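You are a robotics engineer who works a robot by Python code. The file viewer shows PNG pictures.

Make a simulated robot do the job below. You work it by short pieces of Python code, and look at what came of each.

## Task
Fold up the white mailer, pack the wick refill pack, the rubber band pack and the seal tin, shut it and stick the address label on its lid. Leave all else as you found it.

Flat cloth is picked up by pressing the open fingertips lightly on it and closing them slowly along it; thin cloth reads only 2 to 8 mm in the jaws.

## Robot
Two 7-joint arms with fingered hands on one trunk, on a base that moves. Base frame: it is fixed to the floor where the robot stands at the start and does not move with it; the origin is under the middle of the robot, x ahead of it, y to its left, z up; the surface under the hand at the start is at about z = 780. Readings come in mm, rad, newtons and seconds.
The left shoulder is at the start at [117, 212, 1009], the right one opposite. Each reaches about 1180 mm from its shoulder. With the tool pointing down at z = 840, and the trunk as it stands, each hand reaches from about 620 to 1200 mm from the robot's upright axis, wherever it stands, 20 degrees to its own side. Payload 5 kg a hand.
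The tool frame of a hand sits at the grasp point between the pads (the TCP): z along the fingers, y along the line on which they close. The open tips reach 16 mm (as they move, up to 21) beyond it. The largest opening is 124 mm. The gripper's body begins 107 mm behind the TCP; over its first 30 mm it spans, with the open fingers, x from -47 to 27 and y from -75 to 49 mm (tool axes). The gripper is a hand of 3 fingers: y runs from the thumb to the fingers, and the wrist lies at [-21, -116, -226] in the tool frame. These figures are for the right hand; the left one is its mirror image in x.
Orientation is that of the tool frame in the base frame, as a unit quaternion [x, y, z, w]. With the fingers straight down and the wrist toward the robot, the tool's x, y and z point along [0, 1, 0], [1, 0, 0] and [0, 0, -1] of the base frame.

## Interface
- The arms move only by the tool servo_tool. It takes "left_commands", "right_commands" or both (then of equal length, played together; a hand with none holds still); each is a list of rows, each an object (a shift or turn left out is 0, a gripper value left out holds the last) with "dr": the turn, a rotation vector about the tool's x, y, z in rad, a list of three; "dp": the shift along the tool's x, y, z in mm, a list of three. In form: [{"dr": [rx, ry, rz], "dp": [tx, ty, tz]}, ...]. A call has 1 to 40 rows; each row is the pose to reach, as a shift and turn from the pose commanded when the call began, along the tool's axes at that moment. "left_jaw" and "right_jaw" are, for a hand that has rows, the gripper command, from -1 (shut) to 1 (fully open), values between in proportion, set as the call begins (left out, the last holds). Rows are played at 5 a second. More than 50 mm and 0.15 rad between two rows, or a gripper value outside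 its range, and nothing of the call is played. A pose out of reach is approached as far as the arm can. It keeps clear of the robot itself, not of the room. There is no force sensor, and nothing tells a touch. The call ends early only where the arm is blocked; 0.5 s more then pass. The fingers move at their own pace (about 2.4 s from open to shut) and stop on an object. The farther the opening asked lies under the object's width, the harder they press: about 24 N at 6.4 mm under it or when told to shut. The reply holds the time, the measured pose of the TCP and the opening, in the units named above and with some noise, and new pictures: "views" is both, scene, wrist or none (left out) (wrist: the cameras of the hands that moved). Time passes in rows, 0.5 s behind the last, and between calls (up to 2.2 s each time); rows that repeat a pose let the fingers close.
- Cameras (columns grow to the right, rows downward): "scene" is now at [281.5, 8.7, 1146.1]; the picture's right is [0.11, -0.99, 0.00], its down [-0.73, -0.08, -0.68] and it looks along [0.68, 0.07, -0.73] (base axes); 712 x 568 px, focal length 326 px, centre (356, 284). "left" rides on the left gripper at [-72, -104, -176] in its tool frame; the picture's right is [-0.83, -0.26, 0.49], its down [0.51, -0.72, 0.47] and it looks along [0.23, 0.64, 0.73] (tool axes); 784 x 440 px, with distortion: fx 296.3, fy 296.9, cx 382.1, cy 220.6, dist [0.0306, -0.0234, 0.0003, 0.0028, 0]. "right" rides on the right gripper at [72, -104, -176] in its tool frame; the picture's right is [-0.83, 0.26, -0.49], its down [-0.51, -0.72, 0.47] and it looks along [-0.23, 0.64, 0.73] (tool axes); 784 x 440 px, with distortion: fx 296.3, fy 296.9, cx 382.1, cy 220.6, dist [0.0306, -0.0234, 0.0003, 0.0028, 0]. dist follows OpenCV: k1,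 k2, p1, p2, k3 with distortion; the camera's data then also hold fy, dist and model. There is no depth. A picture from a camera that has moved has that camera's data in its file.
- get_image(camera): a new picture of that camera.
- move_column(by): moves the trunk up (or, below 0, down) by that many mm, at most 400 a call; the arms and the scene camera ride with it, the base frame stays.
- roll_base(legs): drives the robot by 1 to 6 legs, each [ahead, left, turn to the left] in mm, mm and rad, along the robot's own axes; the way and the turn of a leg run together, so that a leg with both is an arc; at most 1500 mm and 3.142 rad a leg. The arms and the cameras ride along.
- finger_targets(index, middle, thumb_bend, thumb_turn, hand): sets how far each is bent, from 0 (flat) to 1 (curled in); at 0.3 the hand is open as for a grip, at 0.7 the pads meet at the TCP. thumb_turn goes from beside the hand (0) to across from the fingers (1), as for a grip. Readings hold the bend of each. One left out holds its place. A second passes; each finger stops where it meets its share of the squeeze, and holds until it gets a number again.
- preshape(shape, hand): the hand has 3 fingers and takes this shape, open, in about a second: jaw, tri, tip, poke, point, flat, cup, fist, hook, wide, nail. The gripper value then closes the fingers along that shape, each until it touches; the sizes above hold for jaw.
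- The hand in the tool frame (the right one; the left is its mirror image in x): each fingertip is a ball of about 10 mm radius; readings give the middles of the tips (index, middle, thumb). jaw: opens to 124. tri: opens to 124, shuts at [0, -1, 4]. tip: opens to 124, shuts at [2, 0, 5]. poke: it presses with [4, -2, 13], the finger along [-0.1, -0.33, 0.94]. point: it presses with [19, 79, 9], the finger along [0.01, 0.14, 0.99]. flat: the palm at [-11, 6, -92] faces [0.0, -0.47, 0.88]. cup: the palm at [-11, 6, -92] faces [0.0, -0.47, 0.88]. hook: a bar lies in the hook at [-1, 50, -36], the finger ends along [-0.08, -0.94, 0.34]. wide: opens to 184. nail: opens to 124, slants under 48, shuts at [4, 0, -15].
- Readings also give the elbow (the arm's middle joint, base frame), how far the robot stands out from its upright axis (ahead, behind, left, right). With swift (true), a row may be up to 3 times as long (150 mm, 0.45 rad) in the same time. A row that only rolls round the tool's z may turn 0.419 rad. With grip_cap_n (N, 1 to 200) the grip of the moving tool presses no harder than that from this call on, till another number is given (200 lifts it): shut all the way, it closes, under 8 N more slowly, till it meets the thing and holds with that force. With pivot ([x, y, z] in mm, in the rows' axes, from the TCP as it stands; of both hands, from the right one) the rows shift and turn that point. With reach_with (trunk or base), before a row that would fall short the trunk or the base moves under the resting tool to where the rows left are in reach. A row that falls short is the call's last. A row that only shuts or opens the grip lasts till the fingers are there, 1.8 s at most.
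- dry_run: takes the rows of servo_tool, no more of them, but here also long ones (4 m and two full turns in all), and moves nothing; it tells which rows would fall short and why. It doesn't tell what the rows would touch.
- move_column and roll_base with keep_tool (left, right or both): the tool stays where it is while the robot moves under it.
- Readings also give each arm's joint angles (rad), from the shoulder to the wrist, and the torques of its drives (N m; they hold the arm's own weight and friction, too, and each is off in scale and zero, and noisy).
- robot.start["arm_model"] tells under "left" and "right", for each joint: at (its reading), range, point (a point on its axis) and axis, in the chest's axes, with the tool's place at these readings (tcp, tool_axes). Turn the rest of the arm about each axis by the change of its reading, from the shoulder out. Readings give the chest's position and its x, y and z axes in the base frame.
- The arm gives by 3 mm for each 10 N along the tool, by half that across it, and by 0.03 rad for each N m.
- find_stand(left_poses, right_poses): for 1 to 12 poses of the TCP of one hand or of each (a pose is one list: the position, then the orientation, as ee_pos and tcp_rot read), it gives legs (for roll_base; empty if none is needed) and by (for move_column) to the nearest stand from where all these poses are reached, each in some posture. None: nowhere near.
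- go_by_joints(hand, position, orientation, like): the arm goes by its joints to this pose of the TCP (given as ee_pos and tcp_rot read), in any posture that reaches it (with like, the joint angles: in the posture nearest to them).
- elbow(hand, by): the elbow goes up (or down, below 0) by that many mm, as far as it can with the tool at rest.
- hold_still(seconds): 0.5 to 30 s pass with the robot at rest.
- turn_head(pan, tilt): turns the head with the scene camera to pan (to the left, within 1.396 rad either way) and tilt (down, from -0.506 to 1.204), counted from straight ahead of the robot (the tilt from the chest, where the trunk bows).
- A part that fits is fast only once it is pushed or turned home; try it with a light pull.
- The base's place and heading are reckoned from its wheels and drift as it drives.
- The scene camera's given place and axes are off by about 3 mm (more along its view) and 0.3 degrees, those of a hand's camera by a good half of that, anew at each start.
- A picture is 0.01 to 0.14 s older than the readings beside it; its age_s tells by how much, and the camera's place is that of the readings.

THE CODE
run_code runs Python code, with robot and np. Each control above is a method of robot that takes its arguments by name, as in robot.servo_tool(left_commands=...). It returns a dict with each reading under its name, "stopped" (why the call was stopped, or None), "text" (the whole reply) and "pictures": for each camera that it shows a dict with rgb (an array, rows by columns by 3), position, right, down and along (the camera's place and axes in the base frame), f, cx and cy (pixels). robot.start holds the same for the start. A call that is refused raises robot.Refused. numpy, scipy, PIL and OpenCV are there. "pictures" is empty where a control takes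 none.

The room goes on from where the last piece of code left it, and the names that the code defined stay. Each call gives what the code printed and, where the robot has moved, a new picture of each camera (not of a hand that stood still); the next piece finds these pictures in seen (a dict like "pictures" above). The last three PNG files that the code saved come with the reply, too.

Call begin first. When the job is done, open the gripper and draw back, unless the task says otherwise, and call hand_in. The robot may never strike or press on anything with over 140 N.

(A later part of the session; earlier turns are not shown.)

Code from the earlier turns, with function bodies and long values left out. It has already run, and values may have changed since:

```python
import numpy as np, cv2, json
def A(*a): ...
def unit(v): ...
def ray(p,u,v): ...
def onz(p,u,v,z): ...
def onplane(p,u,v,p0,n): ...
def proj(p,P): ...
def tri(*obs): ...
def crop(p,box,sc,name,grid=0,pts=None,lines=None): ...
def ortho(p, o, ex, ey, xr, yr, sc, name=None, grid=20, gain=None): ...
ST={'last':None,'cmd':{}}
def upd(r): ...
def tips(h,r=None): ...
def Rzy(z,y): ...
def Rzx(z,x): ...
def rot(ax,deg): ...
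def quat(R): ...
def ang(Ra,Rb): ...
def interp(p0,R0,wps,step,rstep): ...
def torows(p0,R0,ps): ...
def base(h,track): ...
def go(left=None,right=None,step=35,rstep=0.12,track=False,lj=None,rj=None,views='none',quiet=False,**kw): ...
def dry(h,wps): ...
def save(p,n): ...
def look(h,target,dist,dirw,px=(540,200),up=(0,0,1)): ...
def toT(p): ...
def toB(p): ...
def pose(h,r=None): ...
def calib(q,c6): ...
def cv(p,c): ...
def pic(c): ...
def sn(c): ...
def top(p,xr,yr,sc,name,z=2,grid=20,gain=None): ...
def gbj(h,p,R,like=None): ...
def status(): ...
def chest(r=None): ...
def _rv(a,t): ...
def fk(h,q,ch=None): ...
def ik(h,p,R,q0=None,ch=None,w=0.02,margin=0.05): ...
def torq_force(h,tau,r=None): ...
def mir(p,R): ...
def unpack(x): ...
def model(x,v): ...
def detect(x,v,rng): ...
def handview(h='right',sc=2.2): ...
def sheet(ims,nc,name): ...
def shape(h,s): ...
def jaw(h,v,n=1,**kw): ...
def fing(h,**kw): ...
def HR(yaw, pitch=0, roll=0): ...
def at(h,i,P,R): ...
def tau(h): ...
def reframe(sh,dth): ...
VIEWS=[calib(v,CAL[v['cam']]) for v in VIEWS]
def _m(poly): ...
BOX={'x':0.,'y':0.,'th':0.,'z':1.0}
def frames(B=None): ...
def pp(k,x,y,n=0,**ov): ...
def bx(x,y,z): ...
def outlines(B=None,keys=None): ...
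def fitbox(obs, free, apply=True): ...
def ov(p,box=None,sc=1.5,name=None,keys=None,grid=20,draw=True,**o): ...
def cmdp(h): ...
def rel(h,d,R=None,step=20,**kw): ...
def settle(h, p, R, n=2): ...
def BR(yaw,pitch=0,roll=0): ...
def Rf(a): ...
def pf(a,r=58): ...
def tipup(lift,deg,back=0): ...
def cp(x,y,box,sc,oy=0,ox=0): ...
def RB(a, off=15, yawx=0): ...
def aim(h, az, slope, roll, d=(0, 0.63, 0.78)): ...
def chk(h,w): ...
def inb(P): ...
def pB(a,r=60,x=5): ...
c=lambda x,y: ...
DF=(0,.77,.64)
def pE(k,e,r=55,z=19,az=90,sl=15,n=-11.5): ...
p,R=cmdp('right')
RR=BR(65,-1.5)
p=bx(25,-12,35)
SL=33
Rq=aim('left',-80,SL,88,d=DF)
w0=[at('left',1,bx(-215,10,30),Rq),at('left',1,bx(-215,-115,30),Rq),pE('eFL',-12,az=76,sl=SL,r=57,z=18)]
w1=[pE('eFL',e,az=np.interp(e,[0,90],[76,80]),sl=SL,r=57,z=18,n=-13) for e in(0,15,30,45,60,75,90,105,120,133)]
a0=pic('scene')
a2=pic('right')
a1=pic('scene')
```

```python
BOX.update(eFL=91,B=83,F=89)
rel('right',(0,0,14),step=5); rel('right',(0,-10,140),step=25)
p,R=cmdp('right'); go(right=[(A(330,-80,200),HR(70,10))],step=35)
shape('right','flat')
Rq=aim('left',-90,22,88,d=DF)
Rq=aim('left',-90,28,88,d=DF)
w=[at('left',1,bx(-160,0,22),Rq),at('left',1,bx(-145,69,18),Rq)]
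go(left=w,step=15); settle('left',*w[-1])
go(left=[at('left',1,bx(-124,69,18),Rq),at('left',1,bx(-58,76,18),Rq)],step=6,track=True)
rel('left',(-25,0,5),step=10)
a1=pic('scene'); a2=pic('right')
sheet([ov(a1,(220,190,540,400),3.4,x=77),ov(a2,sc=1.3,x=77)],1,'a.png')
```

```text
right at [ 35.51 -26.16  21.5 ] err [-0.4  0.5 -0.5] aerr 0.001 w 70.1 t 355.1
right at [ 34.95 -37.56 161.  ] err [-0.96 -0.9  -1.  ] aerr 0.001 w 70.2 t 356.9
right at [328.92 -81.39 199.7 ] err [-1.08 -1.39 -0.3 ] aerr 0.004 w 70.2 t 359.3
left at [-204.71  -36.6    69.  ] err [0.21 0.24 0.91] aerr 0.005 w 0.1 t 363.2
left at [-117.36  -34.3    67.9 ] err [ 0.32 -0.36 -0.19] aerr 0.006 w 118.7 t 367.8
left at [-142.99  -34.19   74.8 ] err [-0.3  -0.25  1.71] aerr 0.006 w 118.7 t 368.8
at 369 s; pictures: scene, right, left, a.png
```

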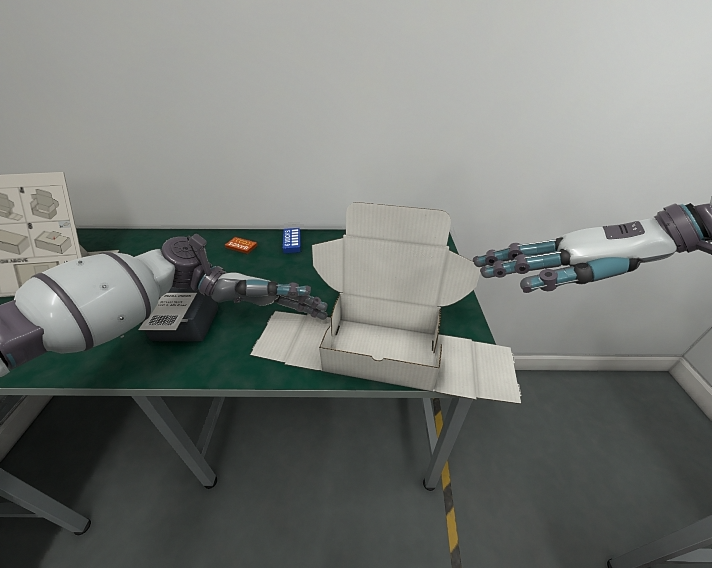

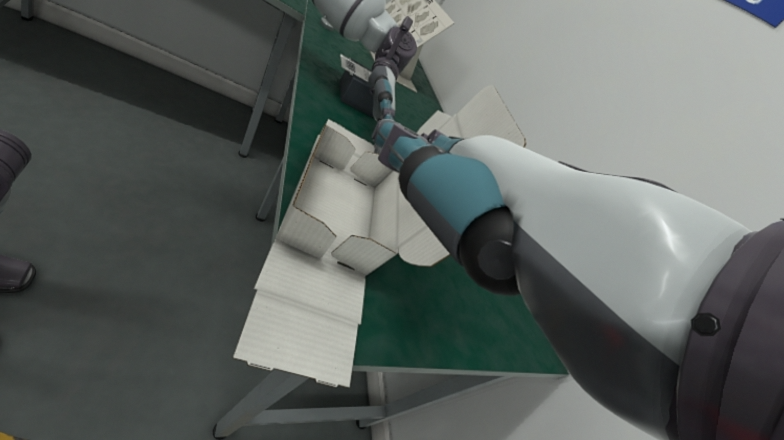

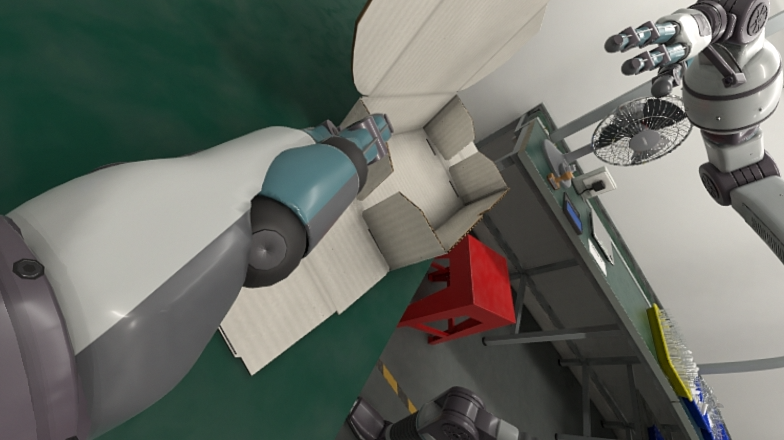

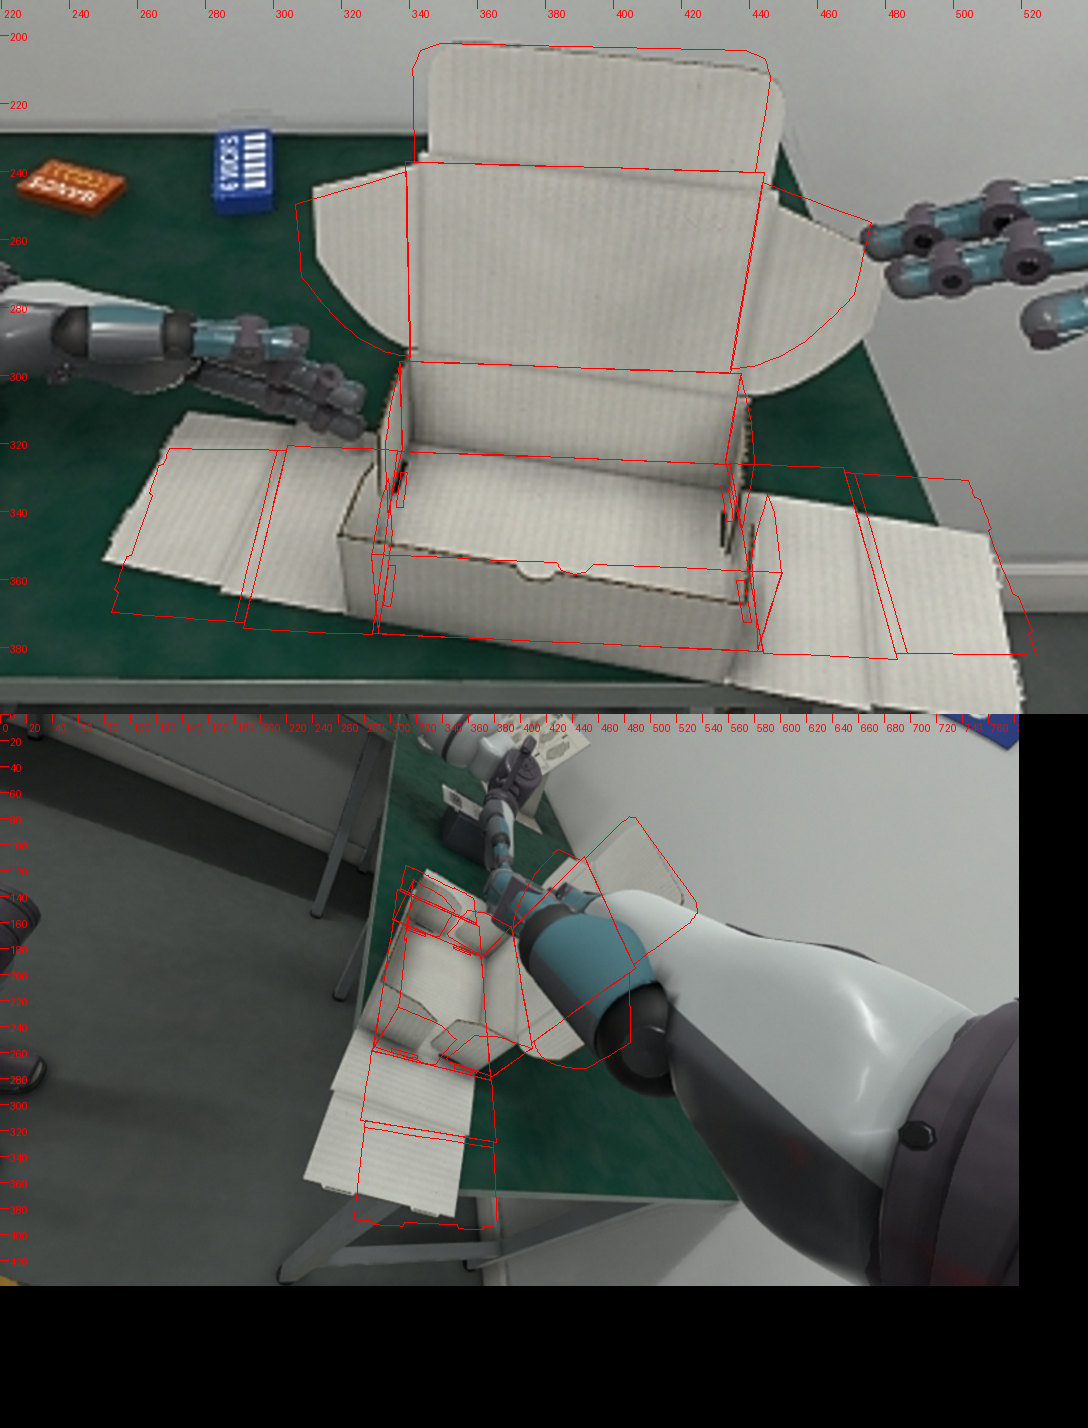

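```python
c=lambda x,y:cp(x,y,(220,190),3.4)
fitbox([(a1,'iL',-277.6,-68.7,*c(103,558)),(a1,'iL',-277.6,68.7,*c(188,412)),(a1,'iR',277.6,68.7,*c(988,535)),(a1,'iR',277.6,-68.7,521,403),(a2,'iR',277.6,-68.7,234,357),(a2,'iR',277.6,68.7,350,386),(a2,'iL',-277.6,-68.7,328,120),(a1,'F',0,-142,*c(536,580)),(a1,'F',-113,-152,*c(339,536)),(a1,'lid',106,297.5,*c(778,191)),(a1,'dL',-174,267,*c(313,187))],['x','y','th','B','F'])
p,R=cmdp('left'); go(left=[(p+A(-40,-40,60),R),(bx(-260,-60,170),BR(-80,10))],step=25)
shape('left','jaw')
RL=BR(-68,-1.5)
go(left=[(bx(-40,-12,140),RL)],lj=0.0,step=30)
upd(robot.hold_still(seconds=0.6)); a0=pic('left')
print(ST['last']['left_fingertips'])
ov(a0,sc=1.5,name='a.png')
```

```text
{'x': 65.3, 'y': -15.9, 'th': -11.5, 'B': 83.0, 'F': 87.2} res [-0.6  0.  -0.7 -0.5 -1.6 -0.5 -2.  -1.1 -1.2  2.1 -0.8  2.4  0.2 -0.5 -1.3 -0.4 -1.3 -0.4 -0.8  0.2 -0.7 -0.7]
left at [-201.33  -22.26  167.5 ] err [ 0.11  0.6  -2.5 ] aerr 0.011 w 118.7 t 372.6
left at [ 22.18 -21.53 140.9 ] err [-1.53 -1.84  0.9 ] aerr 0.009 w 61.1 t 375.8
[[-7.7, 40.1, 4.7], [14.4, 40.1, 5.0], [-0.2, -42.0, 3.1]]
at 376 s; pictures: scene, left, a.png
```

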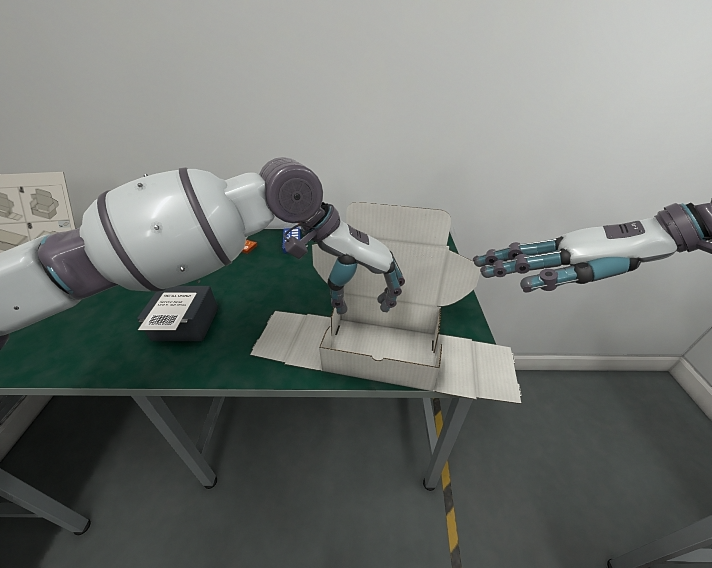

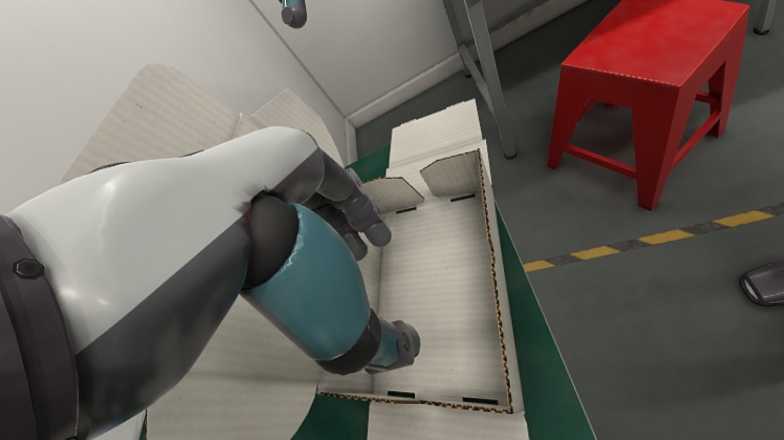

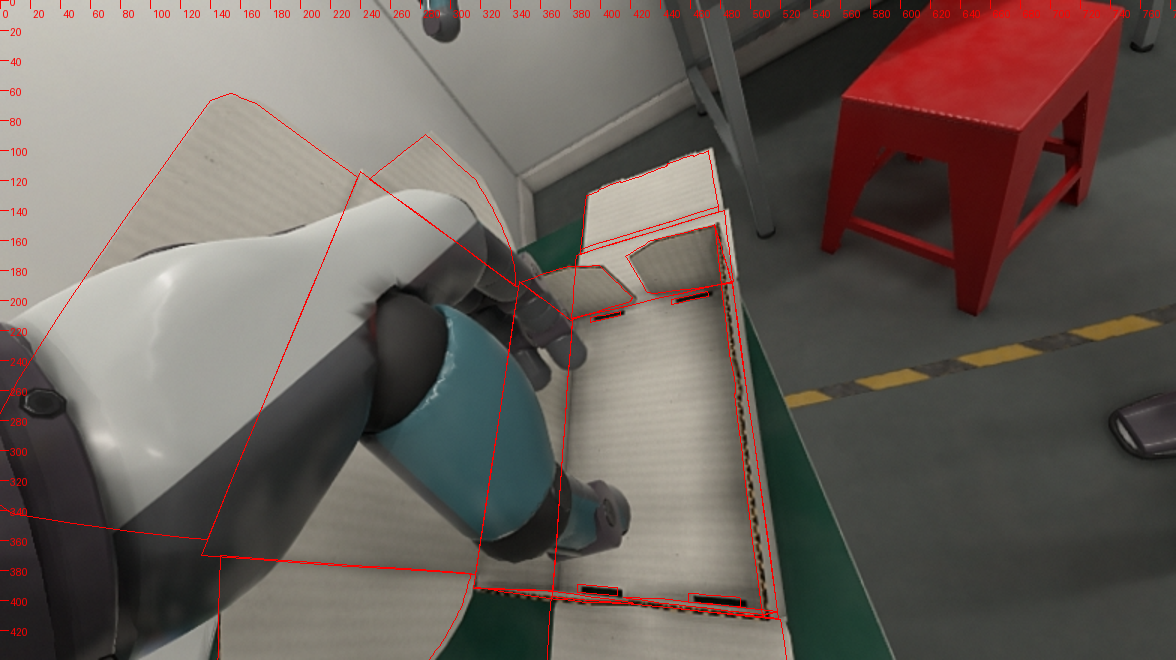

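```python
def hold(h,x,y,R,depth=8):
    p=bx(x,y,35); go(**{h:[(p,R)]},step=20,quiet=True); settle(h,p,R)
    go(**{h:[(bx(x,y,18),R,6),(bx(x,y,depth),R,3)]},track=True); print(tips(h)[:,2],tau(h))
hold('left',-40,-12,RL)
Rq=aim('right',60,8,0,d=DF)
w=[at('right',1,A(350,-150,110),aim('right',65,20,0,d=DF)),at('right',1,A(325,-175,25),Rq)]
chk('right',w); go(right=w,step=25)
a1=pic('scene'); a2=pic('left')
sheet([top(a1,(200,380),(-180,40),3.5,None,z=0,grid=20),top(VIEWS[2],(200,380),(-180,40),3.5,None,z=0,grid=20)],2,'a.png')
```

```text
left at [ 25.05 -20.08  16.4 ] err [ 1.33 -0.39  8.4 ] aerr 0.018 w 60.6 t 380.3
[10.77 11.09 13.64] [31.44  5.58 10.49  3.14 -0.49 -0.54  0.06]
[ 1.59  1.8  -1.64  2.1   2.7  -0.49 -1.64] e 0.0 0.0 elb [ 693. -688.  448.] wr [ 595. -324.  216.] cam [ 517. -382.  174.] tips [[342.0, -183.0, 111.0], [350.0, -150.0, 110.0], [366.0, -245.0, 121.0]]
[ 2.33  1.85 -2.52  2.1   2.81 -0.39 -1.93] e 28.5 0.09 elb [ 685. -726.  360.] wr [ 564. -380.  112.] cam [ 477. -426.   31.] tips [[314.0, -208.0, 23.0], [325.0, -175.0, 25.0], [334.0, -272.0, 21.0]]
every row is in reach
right at [ 392.69 -249.95  -64.5 ] err [ 3.51  1.99 -0.03] aerr 0.006 w 0.0 t 386.3
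at 386 s; pictures: scene, right, left, a.png
```

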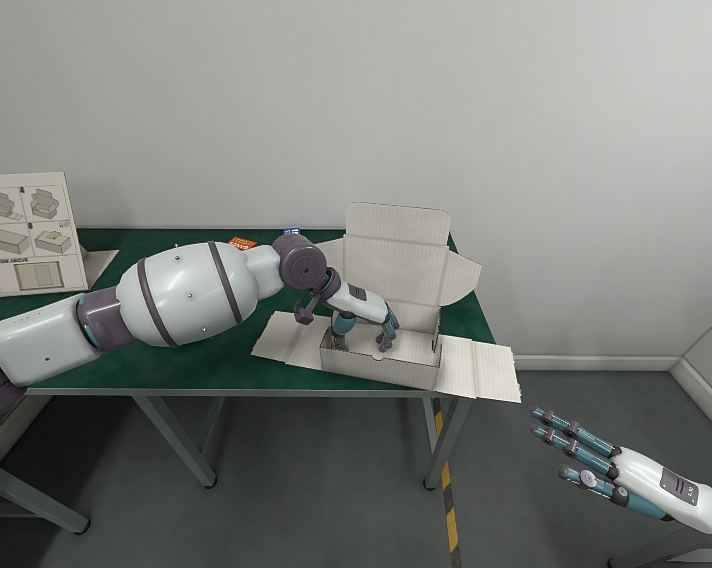

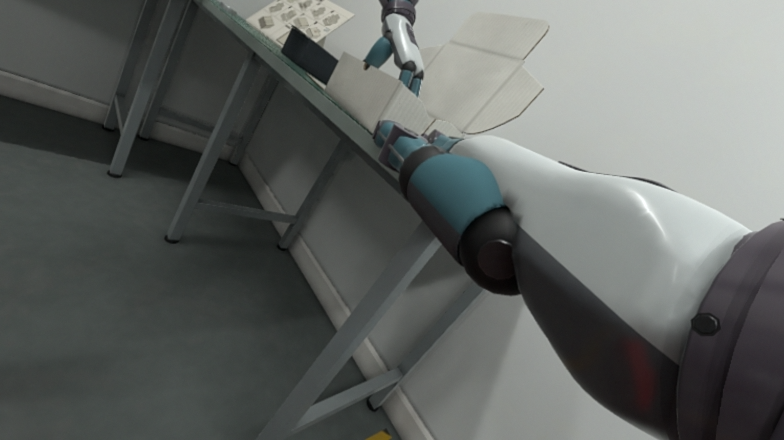

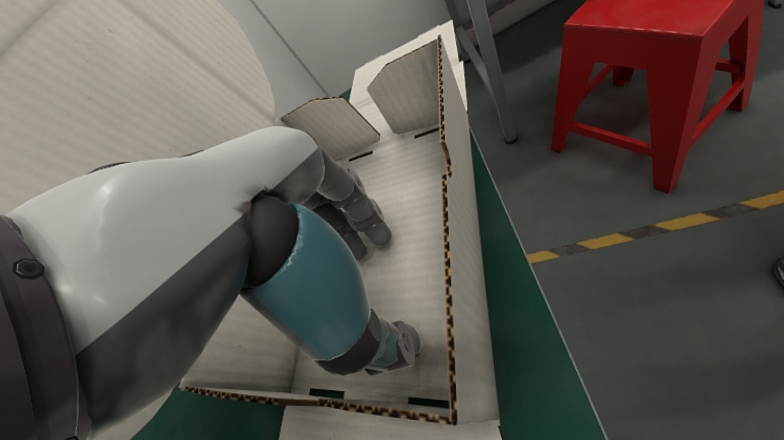

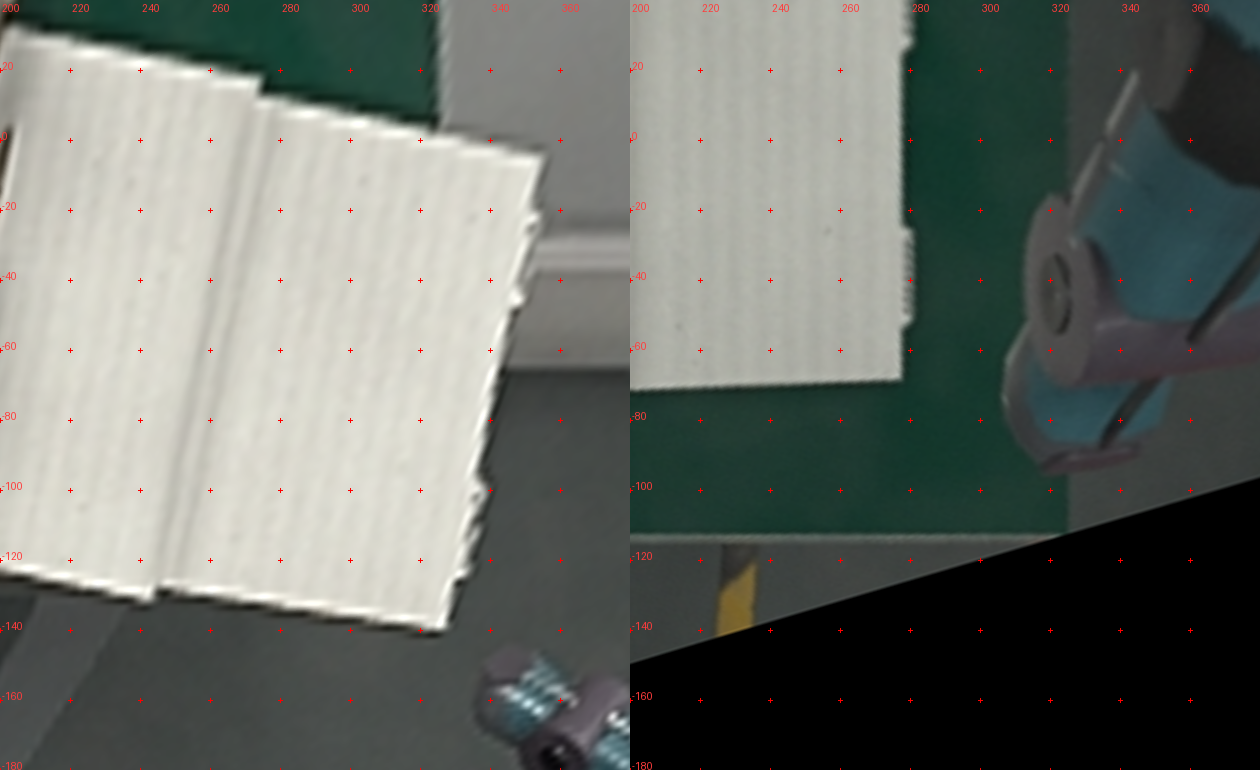

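```python
status()
Rq2=aim('right',72,10,0,d=DF)
w=[at('right',1,A(320,-170,-26),Rq),at('right',1,A(309,-131,-26),Rq)]
w2=[at('right',1,A(309,-131,16),Rq),at('right',1,bx(240,-35,22),Rq),at('right',1,bx(190,0,17),Rq2)]
print(dry('right',w+w2).split('\n')[0])
go(right=w[:1],step=15); settle('right',*w[0]); go(right=w[1:],step=8,track=True)
go(right=w2[:1],step=6,track=True)
a0=pic('scene'); a2=pic('right')
sheet([ov(a0,(320,260,600,440),3.4,oR=10,sR=5,iR=5),ov(a2,sc=1.2,draw=False)],1,'a.png')
```

```text
left [ 25.94 -19.62  16.9 ] jaw [0.5, 0.5, 0.5, 1.0] q [1.649, 0.646, -1.342, 1.768, 1.431, -0.983, -0.374] elbow [-463.24 -259.57  244.1 ]
  tips [[67.8, -21.0, 11.7], [62.0, 4.0, 12.9], [-15.3, -27.5, 14.0]]
right [ 392.69 -249.95  -64.5 ] flat [0.0, 0.0, 0.32, 0.0] q [-0.009, 0.499, 0.52, 2.023, 1.749, -1.126, -1.236] elbow [ 466.29 -808.48   45.9 ]
  tips [[316.9, -205.2, 22.9], [328.1, -172.7, 24.4], [336.7, -269.5, 20.9]]
every row is in reach
right at [ 382.99 -247.43 -114.6 ] err [-1.19 -0.49  0.87] aerr 0.005 w 0.0 t 387.4
right at [ 374.74 -206.61 -115.7 ] err [ 1.56  1.33 -0.23] aerr 0.004 w 0.0 t 390.1
right at [ 374.05 -206.24  -72.8 ] err [0.88 1.71 0.67] aerr 0.005 w 0.0 t 391.9
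at 392 s; pictures: scene, right, a.png
```

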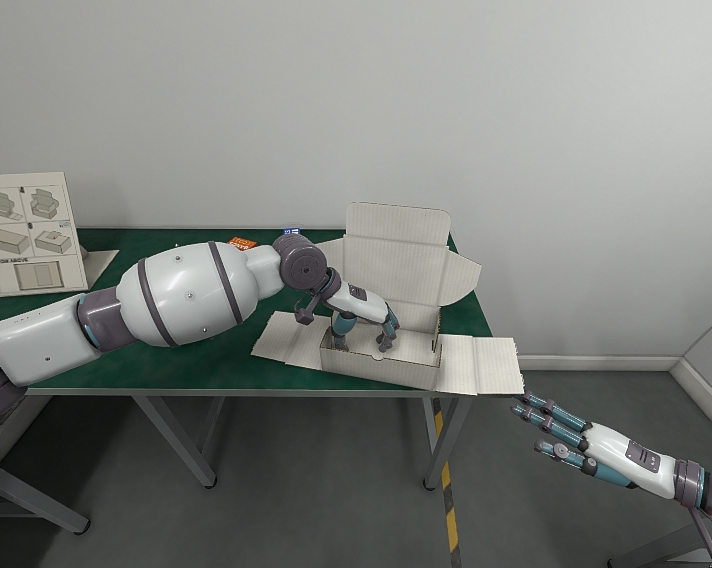

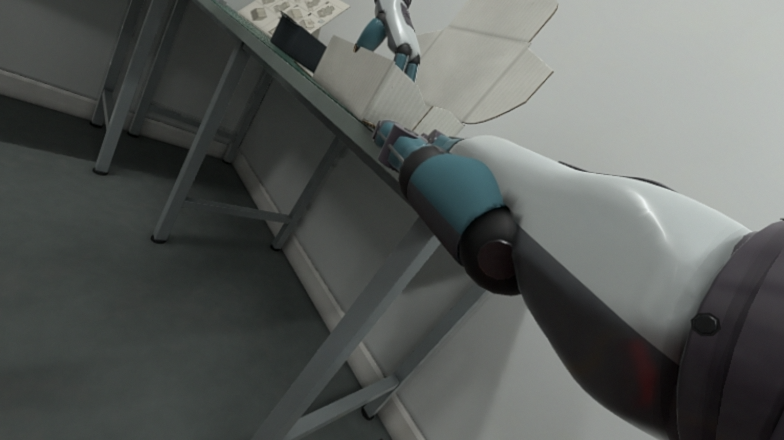

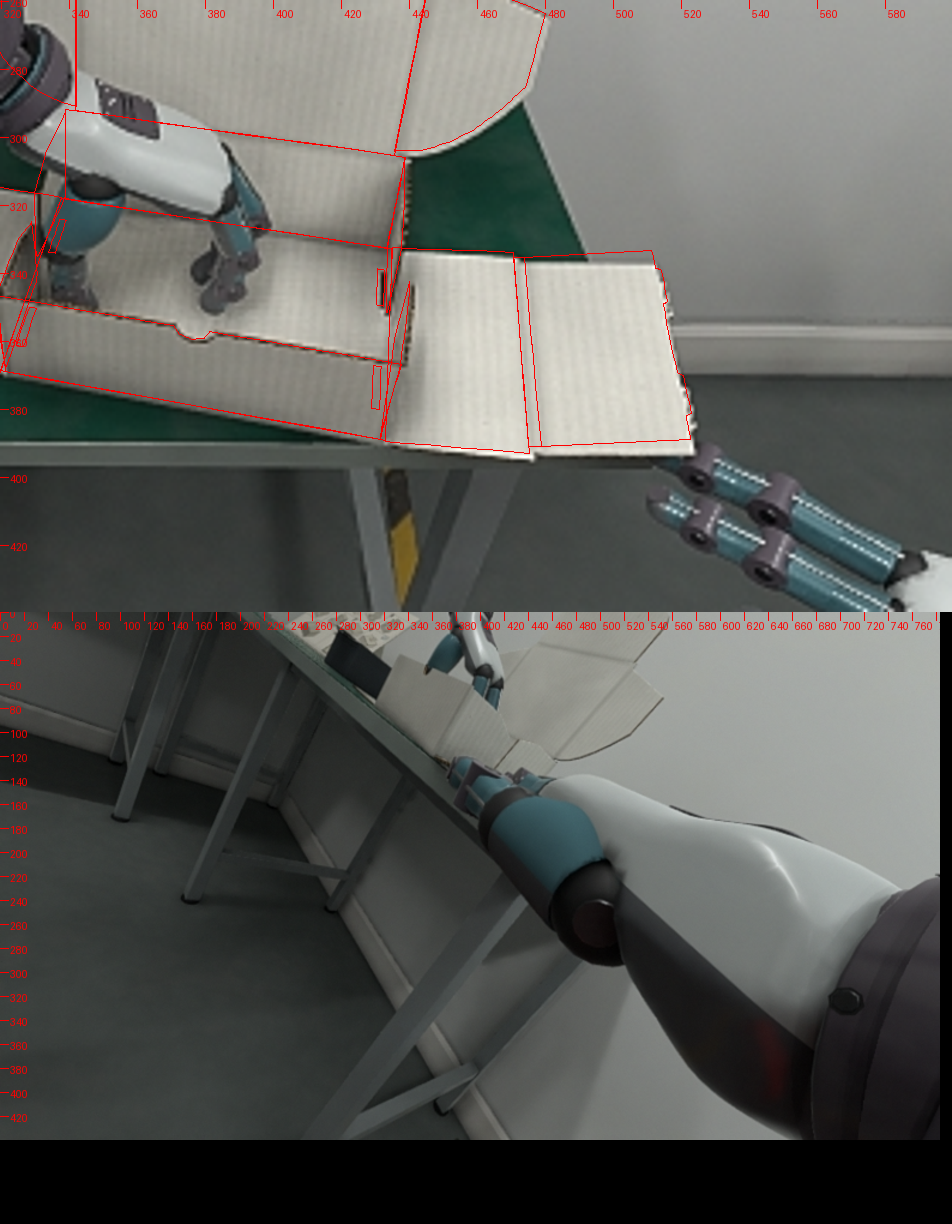

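```python
def pO(s,a,r=60,az=80,sl=10,y=8,n=-12):
    h='right' if s==1 else 'left'; k='oR' if s==1 else 'oL'
    return at(h,1,pp(k,s*(116.3+r),y,n,**{k:a}),aim(h,s*az,sl,0,d=DF))
w=[at('right',1,bx(245,-40,24),Rq),at('right',1,bx(195,-5,22),Rq2)]+[pO(1,a) for a in(33,45,60)]
print(dry('right',w).split('\n')[0])
go(right=w,step=7,track=True)
a0=pic('scene'); a2=pic('left')
sheet([ov(a0,(320,230,600,440),3.4,oR=60),ov(a2,(200,0,600,260),2.4,oR=60)],1,'a.png')
```

```text
every row is in reach
right at [312.41 -88.87 -41.3 ] err [ 2.49  1.91 -2.3 ] aerr 0.008 w 0.0 t 397.1
at 397 s; pictures: scene, right, a.png
```

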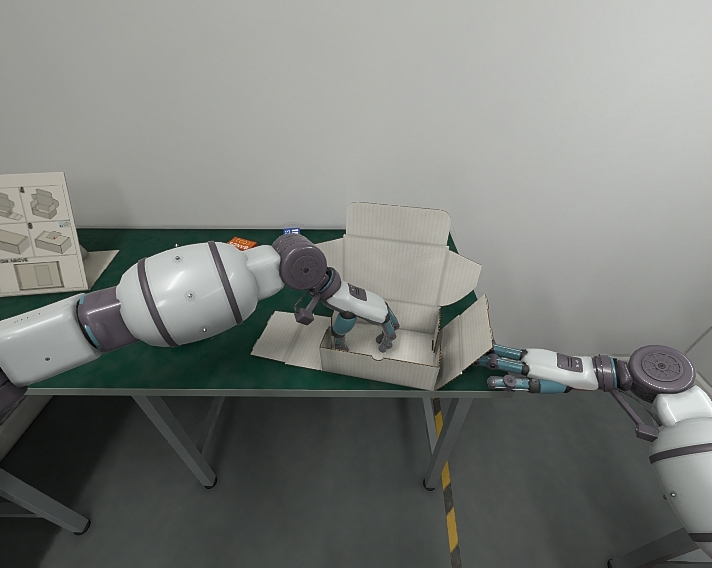

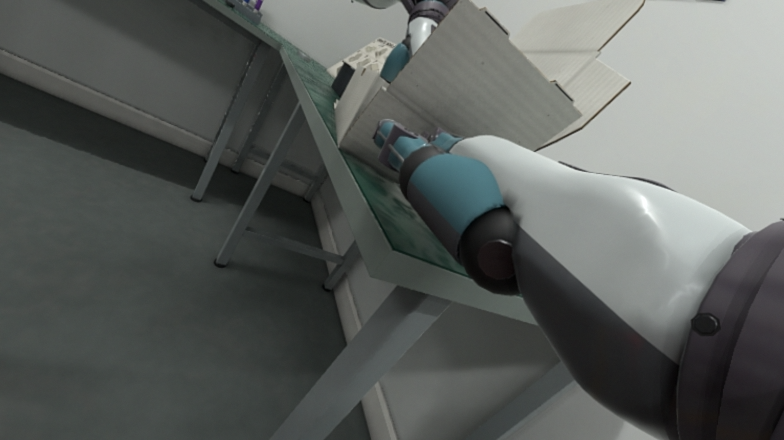

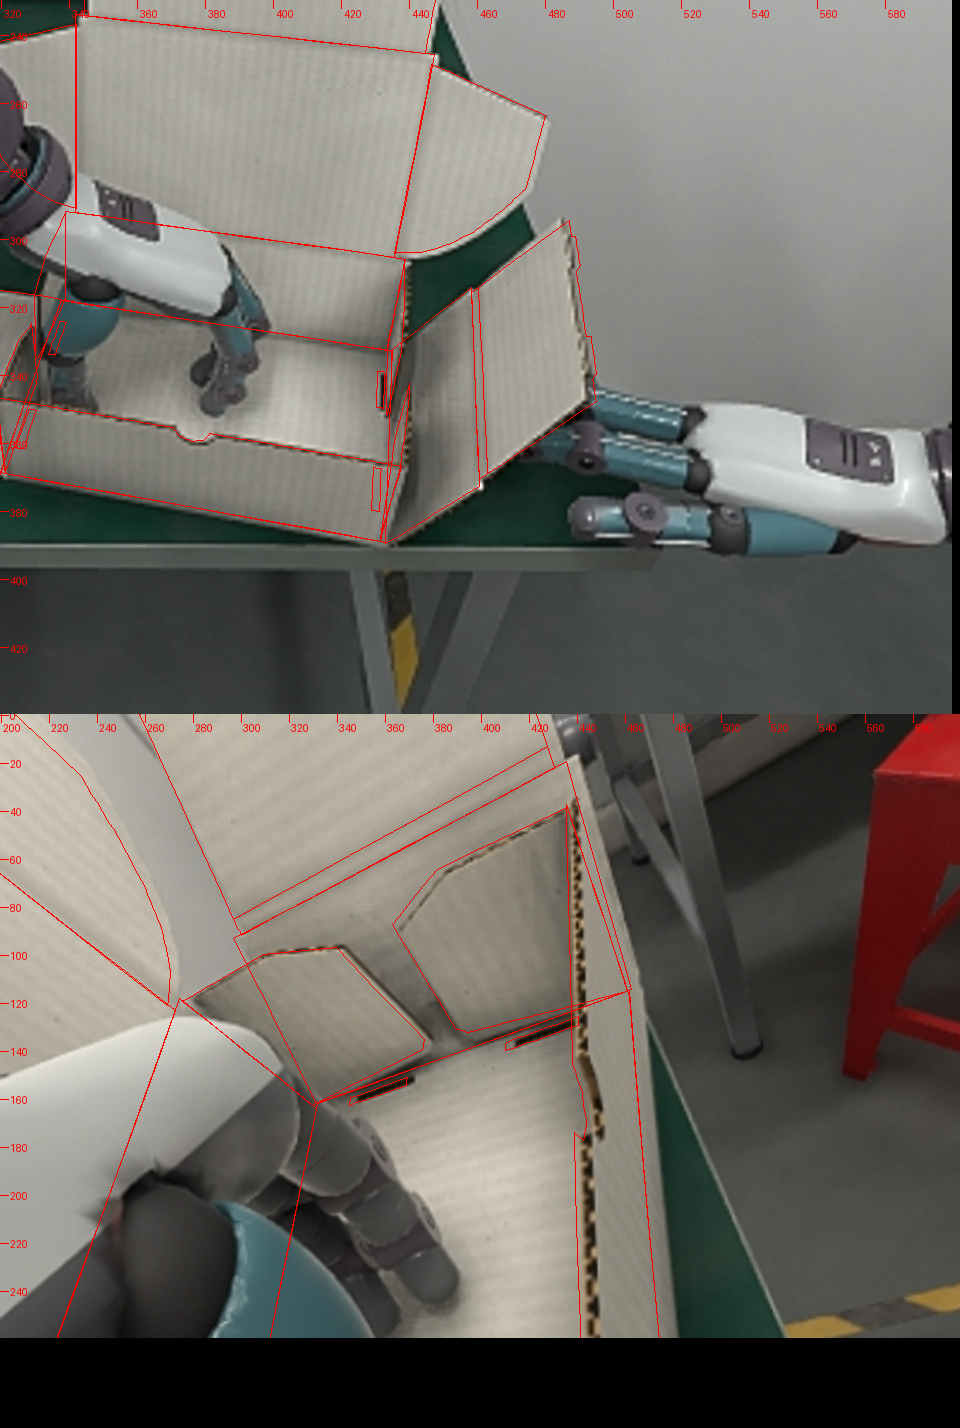

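```python
def Fg(s,phi,r=55,n=11.5,y=8):
    f=np.radians(phi); k=(180-phi)/2
    sd='R' if s==1 else 'L'
    return pp('i'+sd,s*(201.2+r),y,-n,**{'o'+sd:90,'s'+sd:k,'i'+sd:k})
def pI(s,phi,sl,az=80,**kw):
    h='right' if s==1 else 'left'
    return at(h,1,Fg(s,phi,**kw),aim(h,s*az,sl,0,d=DF))
go(right=[pO(1,a) for a in(75,91)],step=6,track=True)
a3=pic('left')
w=[at('right',1,bx(133,8,100),aim('right',80,12,0,d=DF)),pI(1,175,15),pI(1,160,20),pI(1,140,25),pI(1,120,32)]
print(dry('right',w+[pI(1,100,38),pI(1,85,40)]).split('\n')[0])
go(right=w,step=7,track=True)
a0=pic('scene'); a2=pic('left')
sheet([ov(a3,(200,0,600,200),2.4,oR=90),ov(a0,(320,230,600,400),3.4,oR=90,sR=30,iR=30),ov(a2,(200,0,600,200),2.4,oR=90,sR=30,iR=30)],1,'a.png')
```

```text
right at [283.66 -84.94 -27.5 ] err [ 3.09  1.17 -0.91] aerr 0.008 w 0.0 t 398.8
every row is in reach
right at [252.94 -79.53  81.4 ] err [2.14 2.64 0.05] aerr 0.007 w 0.0 t 403.5
at 403 s; pictures: scene, right, a.png
```

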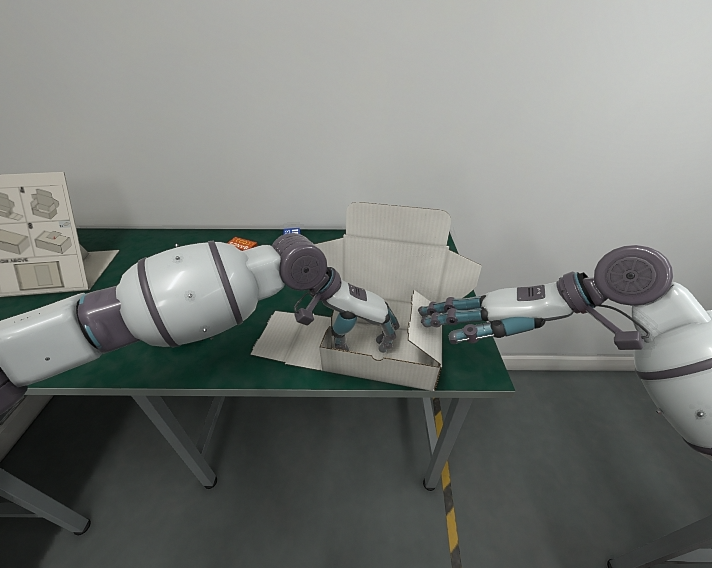

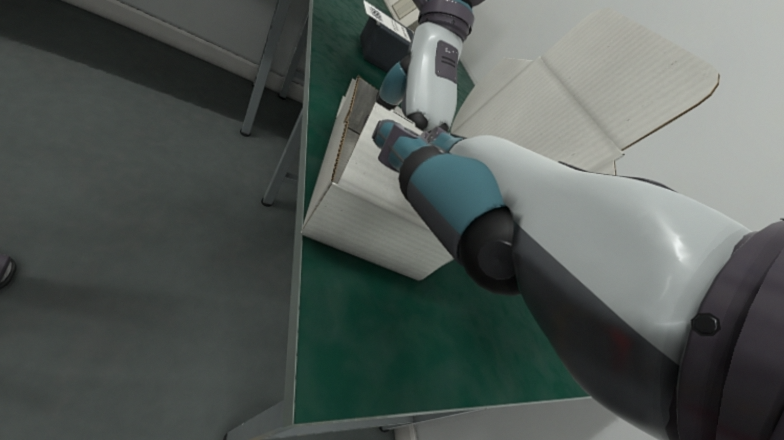

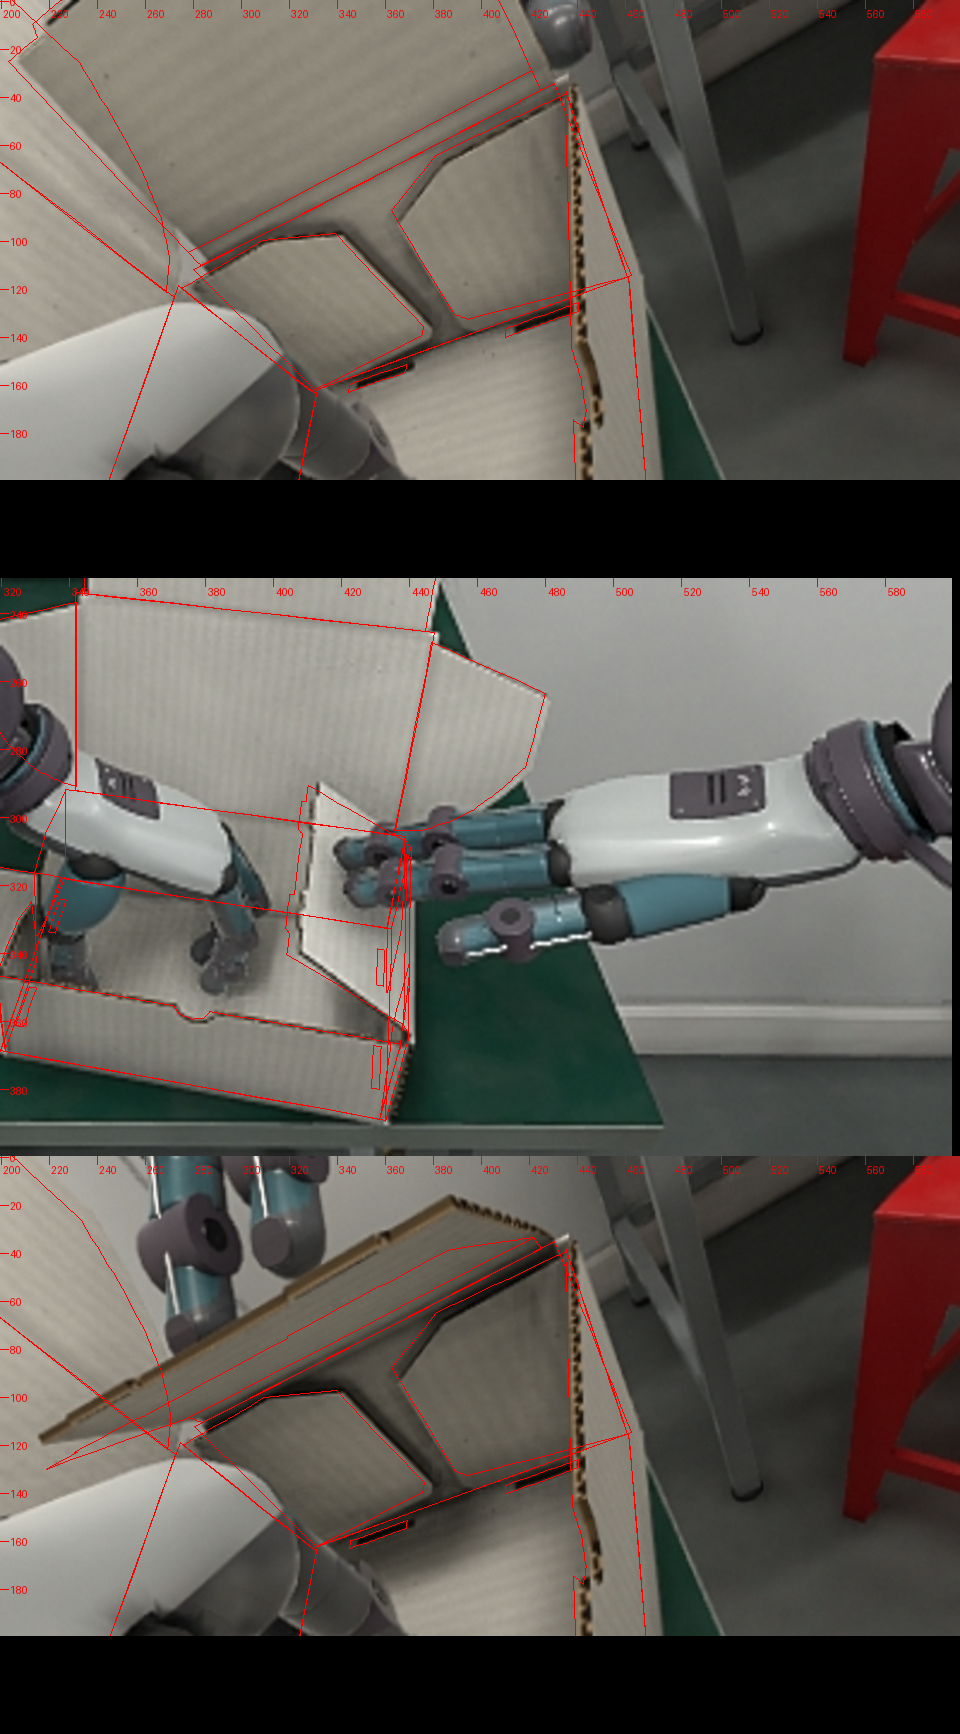

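```python
go(right=[pI(1,105,38),pI(1,90,42)],step=6,track=True)
a3=pic('left'); a4=pic('scene')
w=[pI(1,120,35),pI(1,150,30),at('right',1,bx(160,8,165),aim('right',80,28,0,d=DF)),at('right',1,bx(220,8,185),aim('right',80,28,0,d=DF))]
go(right=w,step=10,track=True)
a0=pic('scene'); a2=pic('left')
sheet([ov(a3,(200,0,600,200),2.4,oR=90,sR=45,iR=45),ov(a0,(320,230,600,400),3.4,oR=60,sR=25,iR=25),ov(a2,(200,0,600,200),2.4,oR=60,sR=25,iR=25)],1,'a.png')
```

```text
right at [241.26 -79.62  75.7 ] err [ 1.54  2.5  -0.58] aerr 0.006 w 0.0 t 404.8
right at [ 393.86 -110.07  134.4 ] err [1.75 1.48 1.17] aerr 0.006 w 0.0 t 409.1
at 409 s; pictures: scene, right, a.png
```

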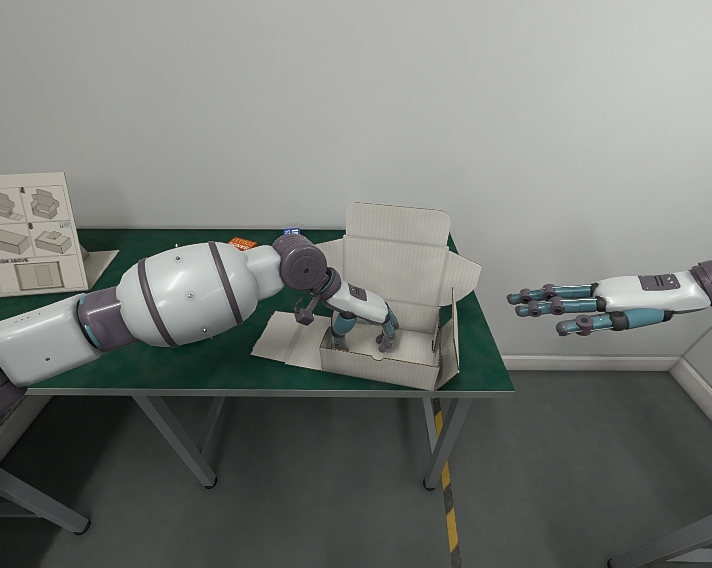

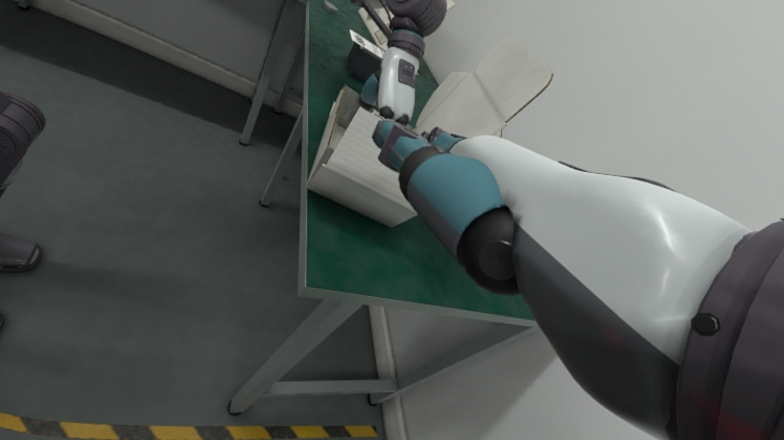

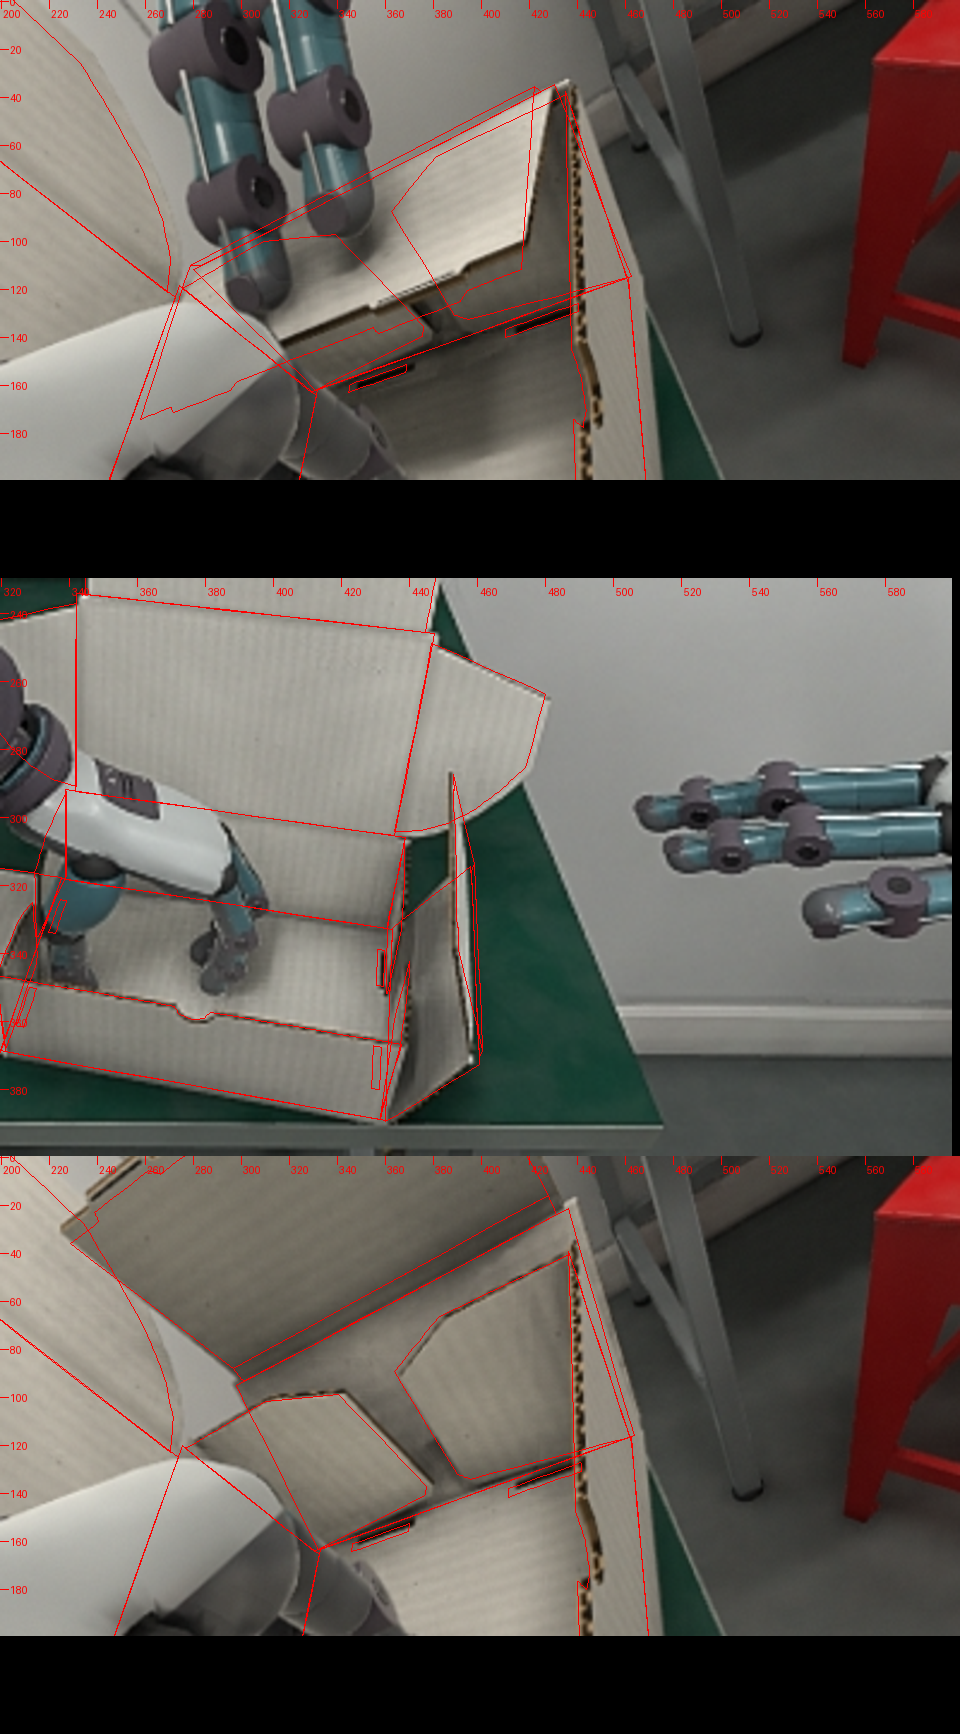

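```python
BOX.update(oR=63,sR=23,iR=23)
rel('left',(0,0,22),step=6); jaw('left',-0.3,4)
hold('left',-52,-10,RL)
shape('right','jaw'); jaw('right',0.1,8); print(ST['last']['right_fingertips'])
def straddle(s,F,T,yaw=90,y=0):
    # F, T: (|x|,z) of the fingers' and the thumb's tip in the box frame; returns pose and jaw value
    h='right' if s==1 else 'left'
    F=A(F);T=A(T); d=F-T; D=np.linalg.norm(d); pitch=np.degrees(np.arctan2(d[1],-d[0]))
    R=BR(s*yaw,pitch+np.degrees(1.6/D)); m=(F+T)/2
    p=bx(s*m[0],y,m[1])-R@A(0,0,4.2)
    return p,R,float(np.clip((D-82)/63,-1,1))
def Fxz(phi,r=55,n=11.2):
    f=np.radians(phi); k=np.radians((180-phi)/2)
    hx,hz=116.3-6.6*np.sin(k),79.3+6.6*np.cos(k)
    return A(hx-r*np.sin(f)-n*np.cos(f),hz-r*np.cos(f)+n*np.sin(f))
def withD(F,pitch,D): return A(F)+D*A(np.cos(np.radians(pitch)),-np.sin(np.radians(pitch)))
pre=[((185,150),45),((152,135),45),(Fxz(150),45),(Fxz(125),42),(Fxz(105),38),(Fxz(90),33)]
W=[straddle(1,F,withD(F,pt,88))[:2] for F,pt in pre]
for F,pt in pre: print(A(F),withD(F,pt,88))
chk('right',W)
```

```text
left at [ 23.24 -20.68  30.1 ] err [-0.47 -1.    0.1 ] aerr 0.007 w 62.0 t 410.3
left at [ 15.03 -14.03  15.4 ] err [2.68 1.3  7.4 ] aerr 0.019 w 42.1 t 415.3
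[10.4   9.9  11.81] [28.44  5.68  8.63  2.66 -0.86 -0.85 -0.1 ]
[[7.6, 43.1, 4.7], [-15.3, 45.1, 4.9], [0.1, -45.0, 4.2]]
[185. 150.] [247.23  87.77]
[152. 135.] [214.23  72.77]
[ 96.79 138.91] [159.02  76.68]
[ 74.62 125.88] [140.02  66.99]
[ 62.06 109.59] [131.4   55.41]
[56.63 95.17] [130.44  47.24]
[ 0.76  0.58  0.14  1.72  1.97 -1.47 -1.12] e 0.0 0.0 elb [ 488. -500.   38.] wr [522. -87. 195.] cam [ 461. -170.  169.] tips [[246.0, -60.0, 150.0], [249.0, -38.0, 151.0], [308.0, -65.0, 86.0]]
[ 0.76  0.55  0.1   1.73  1.93 -1.44 -1.13] e 0.0 0.0 elb [ 472. -497.   29.] wr [490. -81. 180.] cam [ 428. -163.  154.] tips [[214.0, -54.0, 135.0], [217.0, -31.0, 136.0], [275.0, -59.0, 71.0]]
[ 0.79  0.5   0.03  1.77  1.87 -1.38 -1.08] e 0.0 0.0 elb [ 450. -481.   20.] wr [436. -70. 184.] cam [ 374. -152.  158.] tips [[159.0, -43.0, 138.0], [163.0, -20.0, 140.0], [221.0, -48.0, 75.0]]
[ 0.81  0.49 -0.02  1.78  1.8  -1.36 -1.06] e 0.0 0.0 elb [ 446. -474.   21.] wr [411. -65. 185.] cam [ 351. -148.  157.] tips [[138.0, -38.0, 125.0], [141.0, -16.0, 127.0], [203.0, -44.0, 66.0]]
[ 0.82  0.5  -0.06  1.79  1.74 -1.35 -1.03] e 0.0 0.0 elb [ 448. -469.   24.] wr [394. -61. 188.] cam [ 336. -144.  157.] tips [[125.0, -36.0, 109.0], [128.0, -13.0, 110.0], [194.0, -42.0, 54.0]]
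[ 0.84  0.52 -0.11  1.8   1.67 -1.35 -0.99] e 0.0 0.0 elb [ 455. -463.   31.] wr [381. -58. 197.] cam [ 326. -142.  162.] tips [[120.0, -35.0, 95.0], [123.0, -12.0, 96.0], [193.0, -42.0, 46.0]]
every row is in reach
at 419 s; pictures: scene, right, left
```

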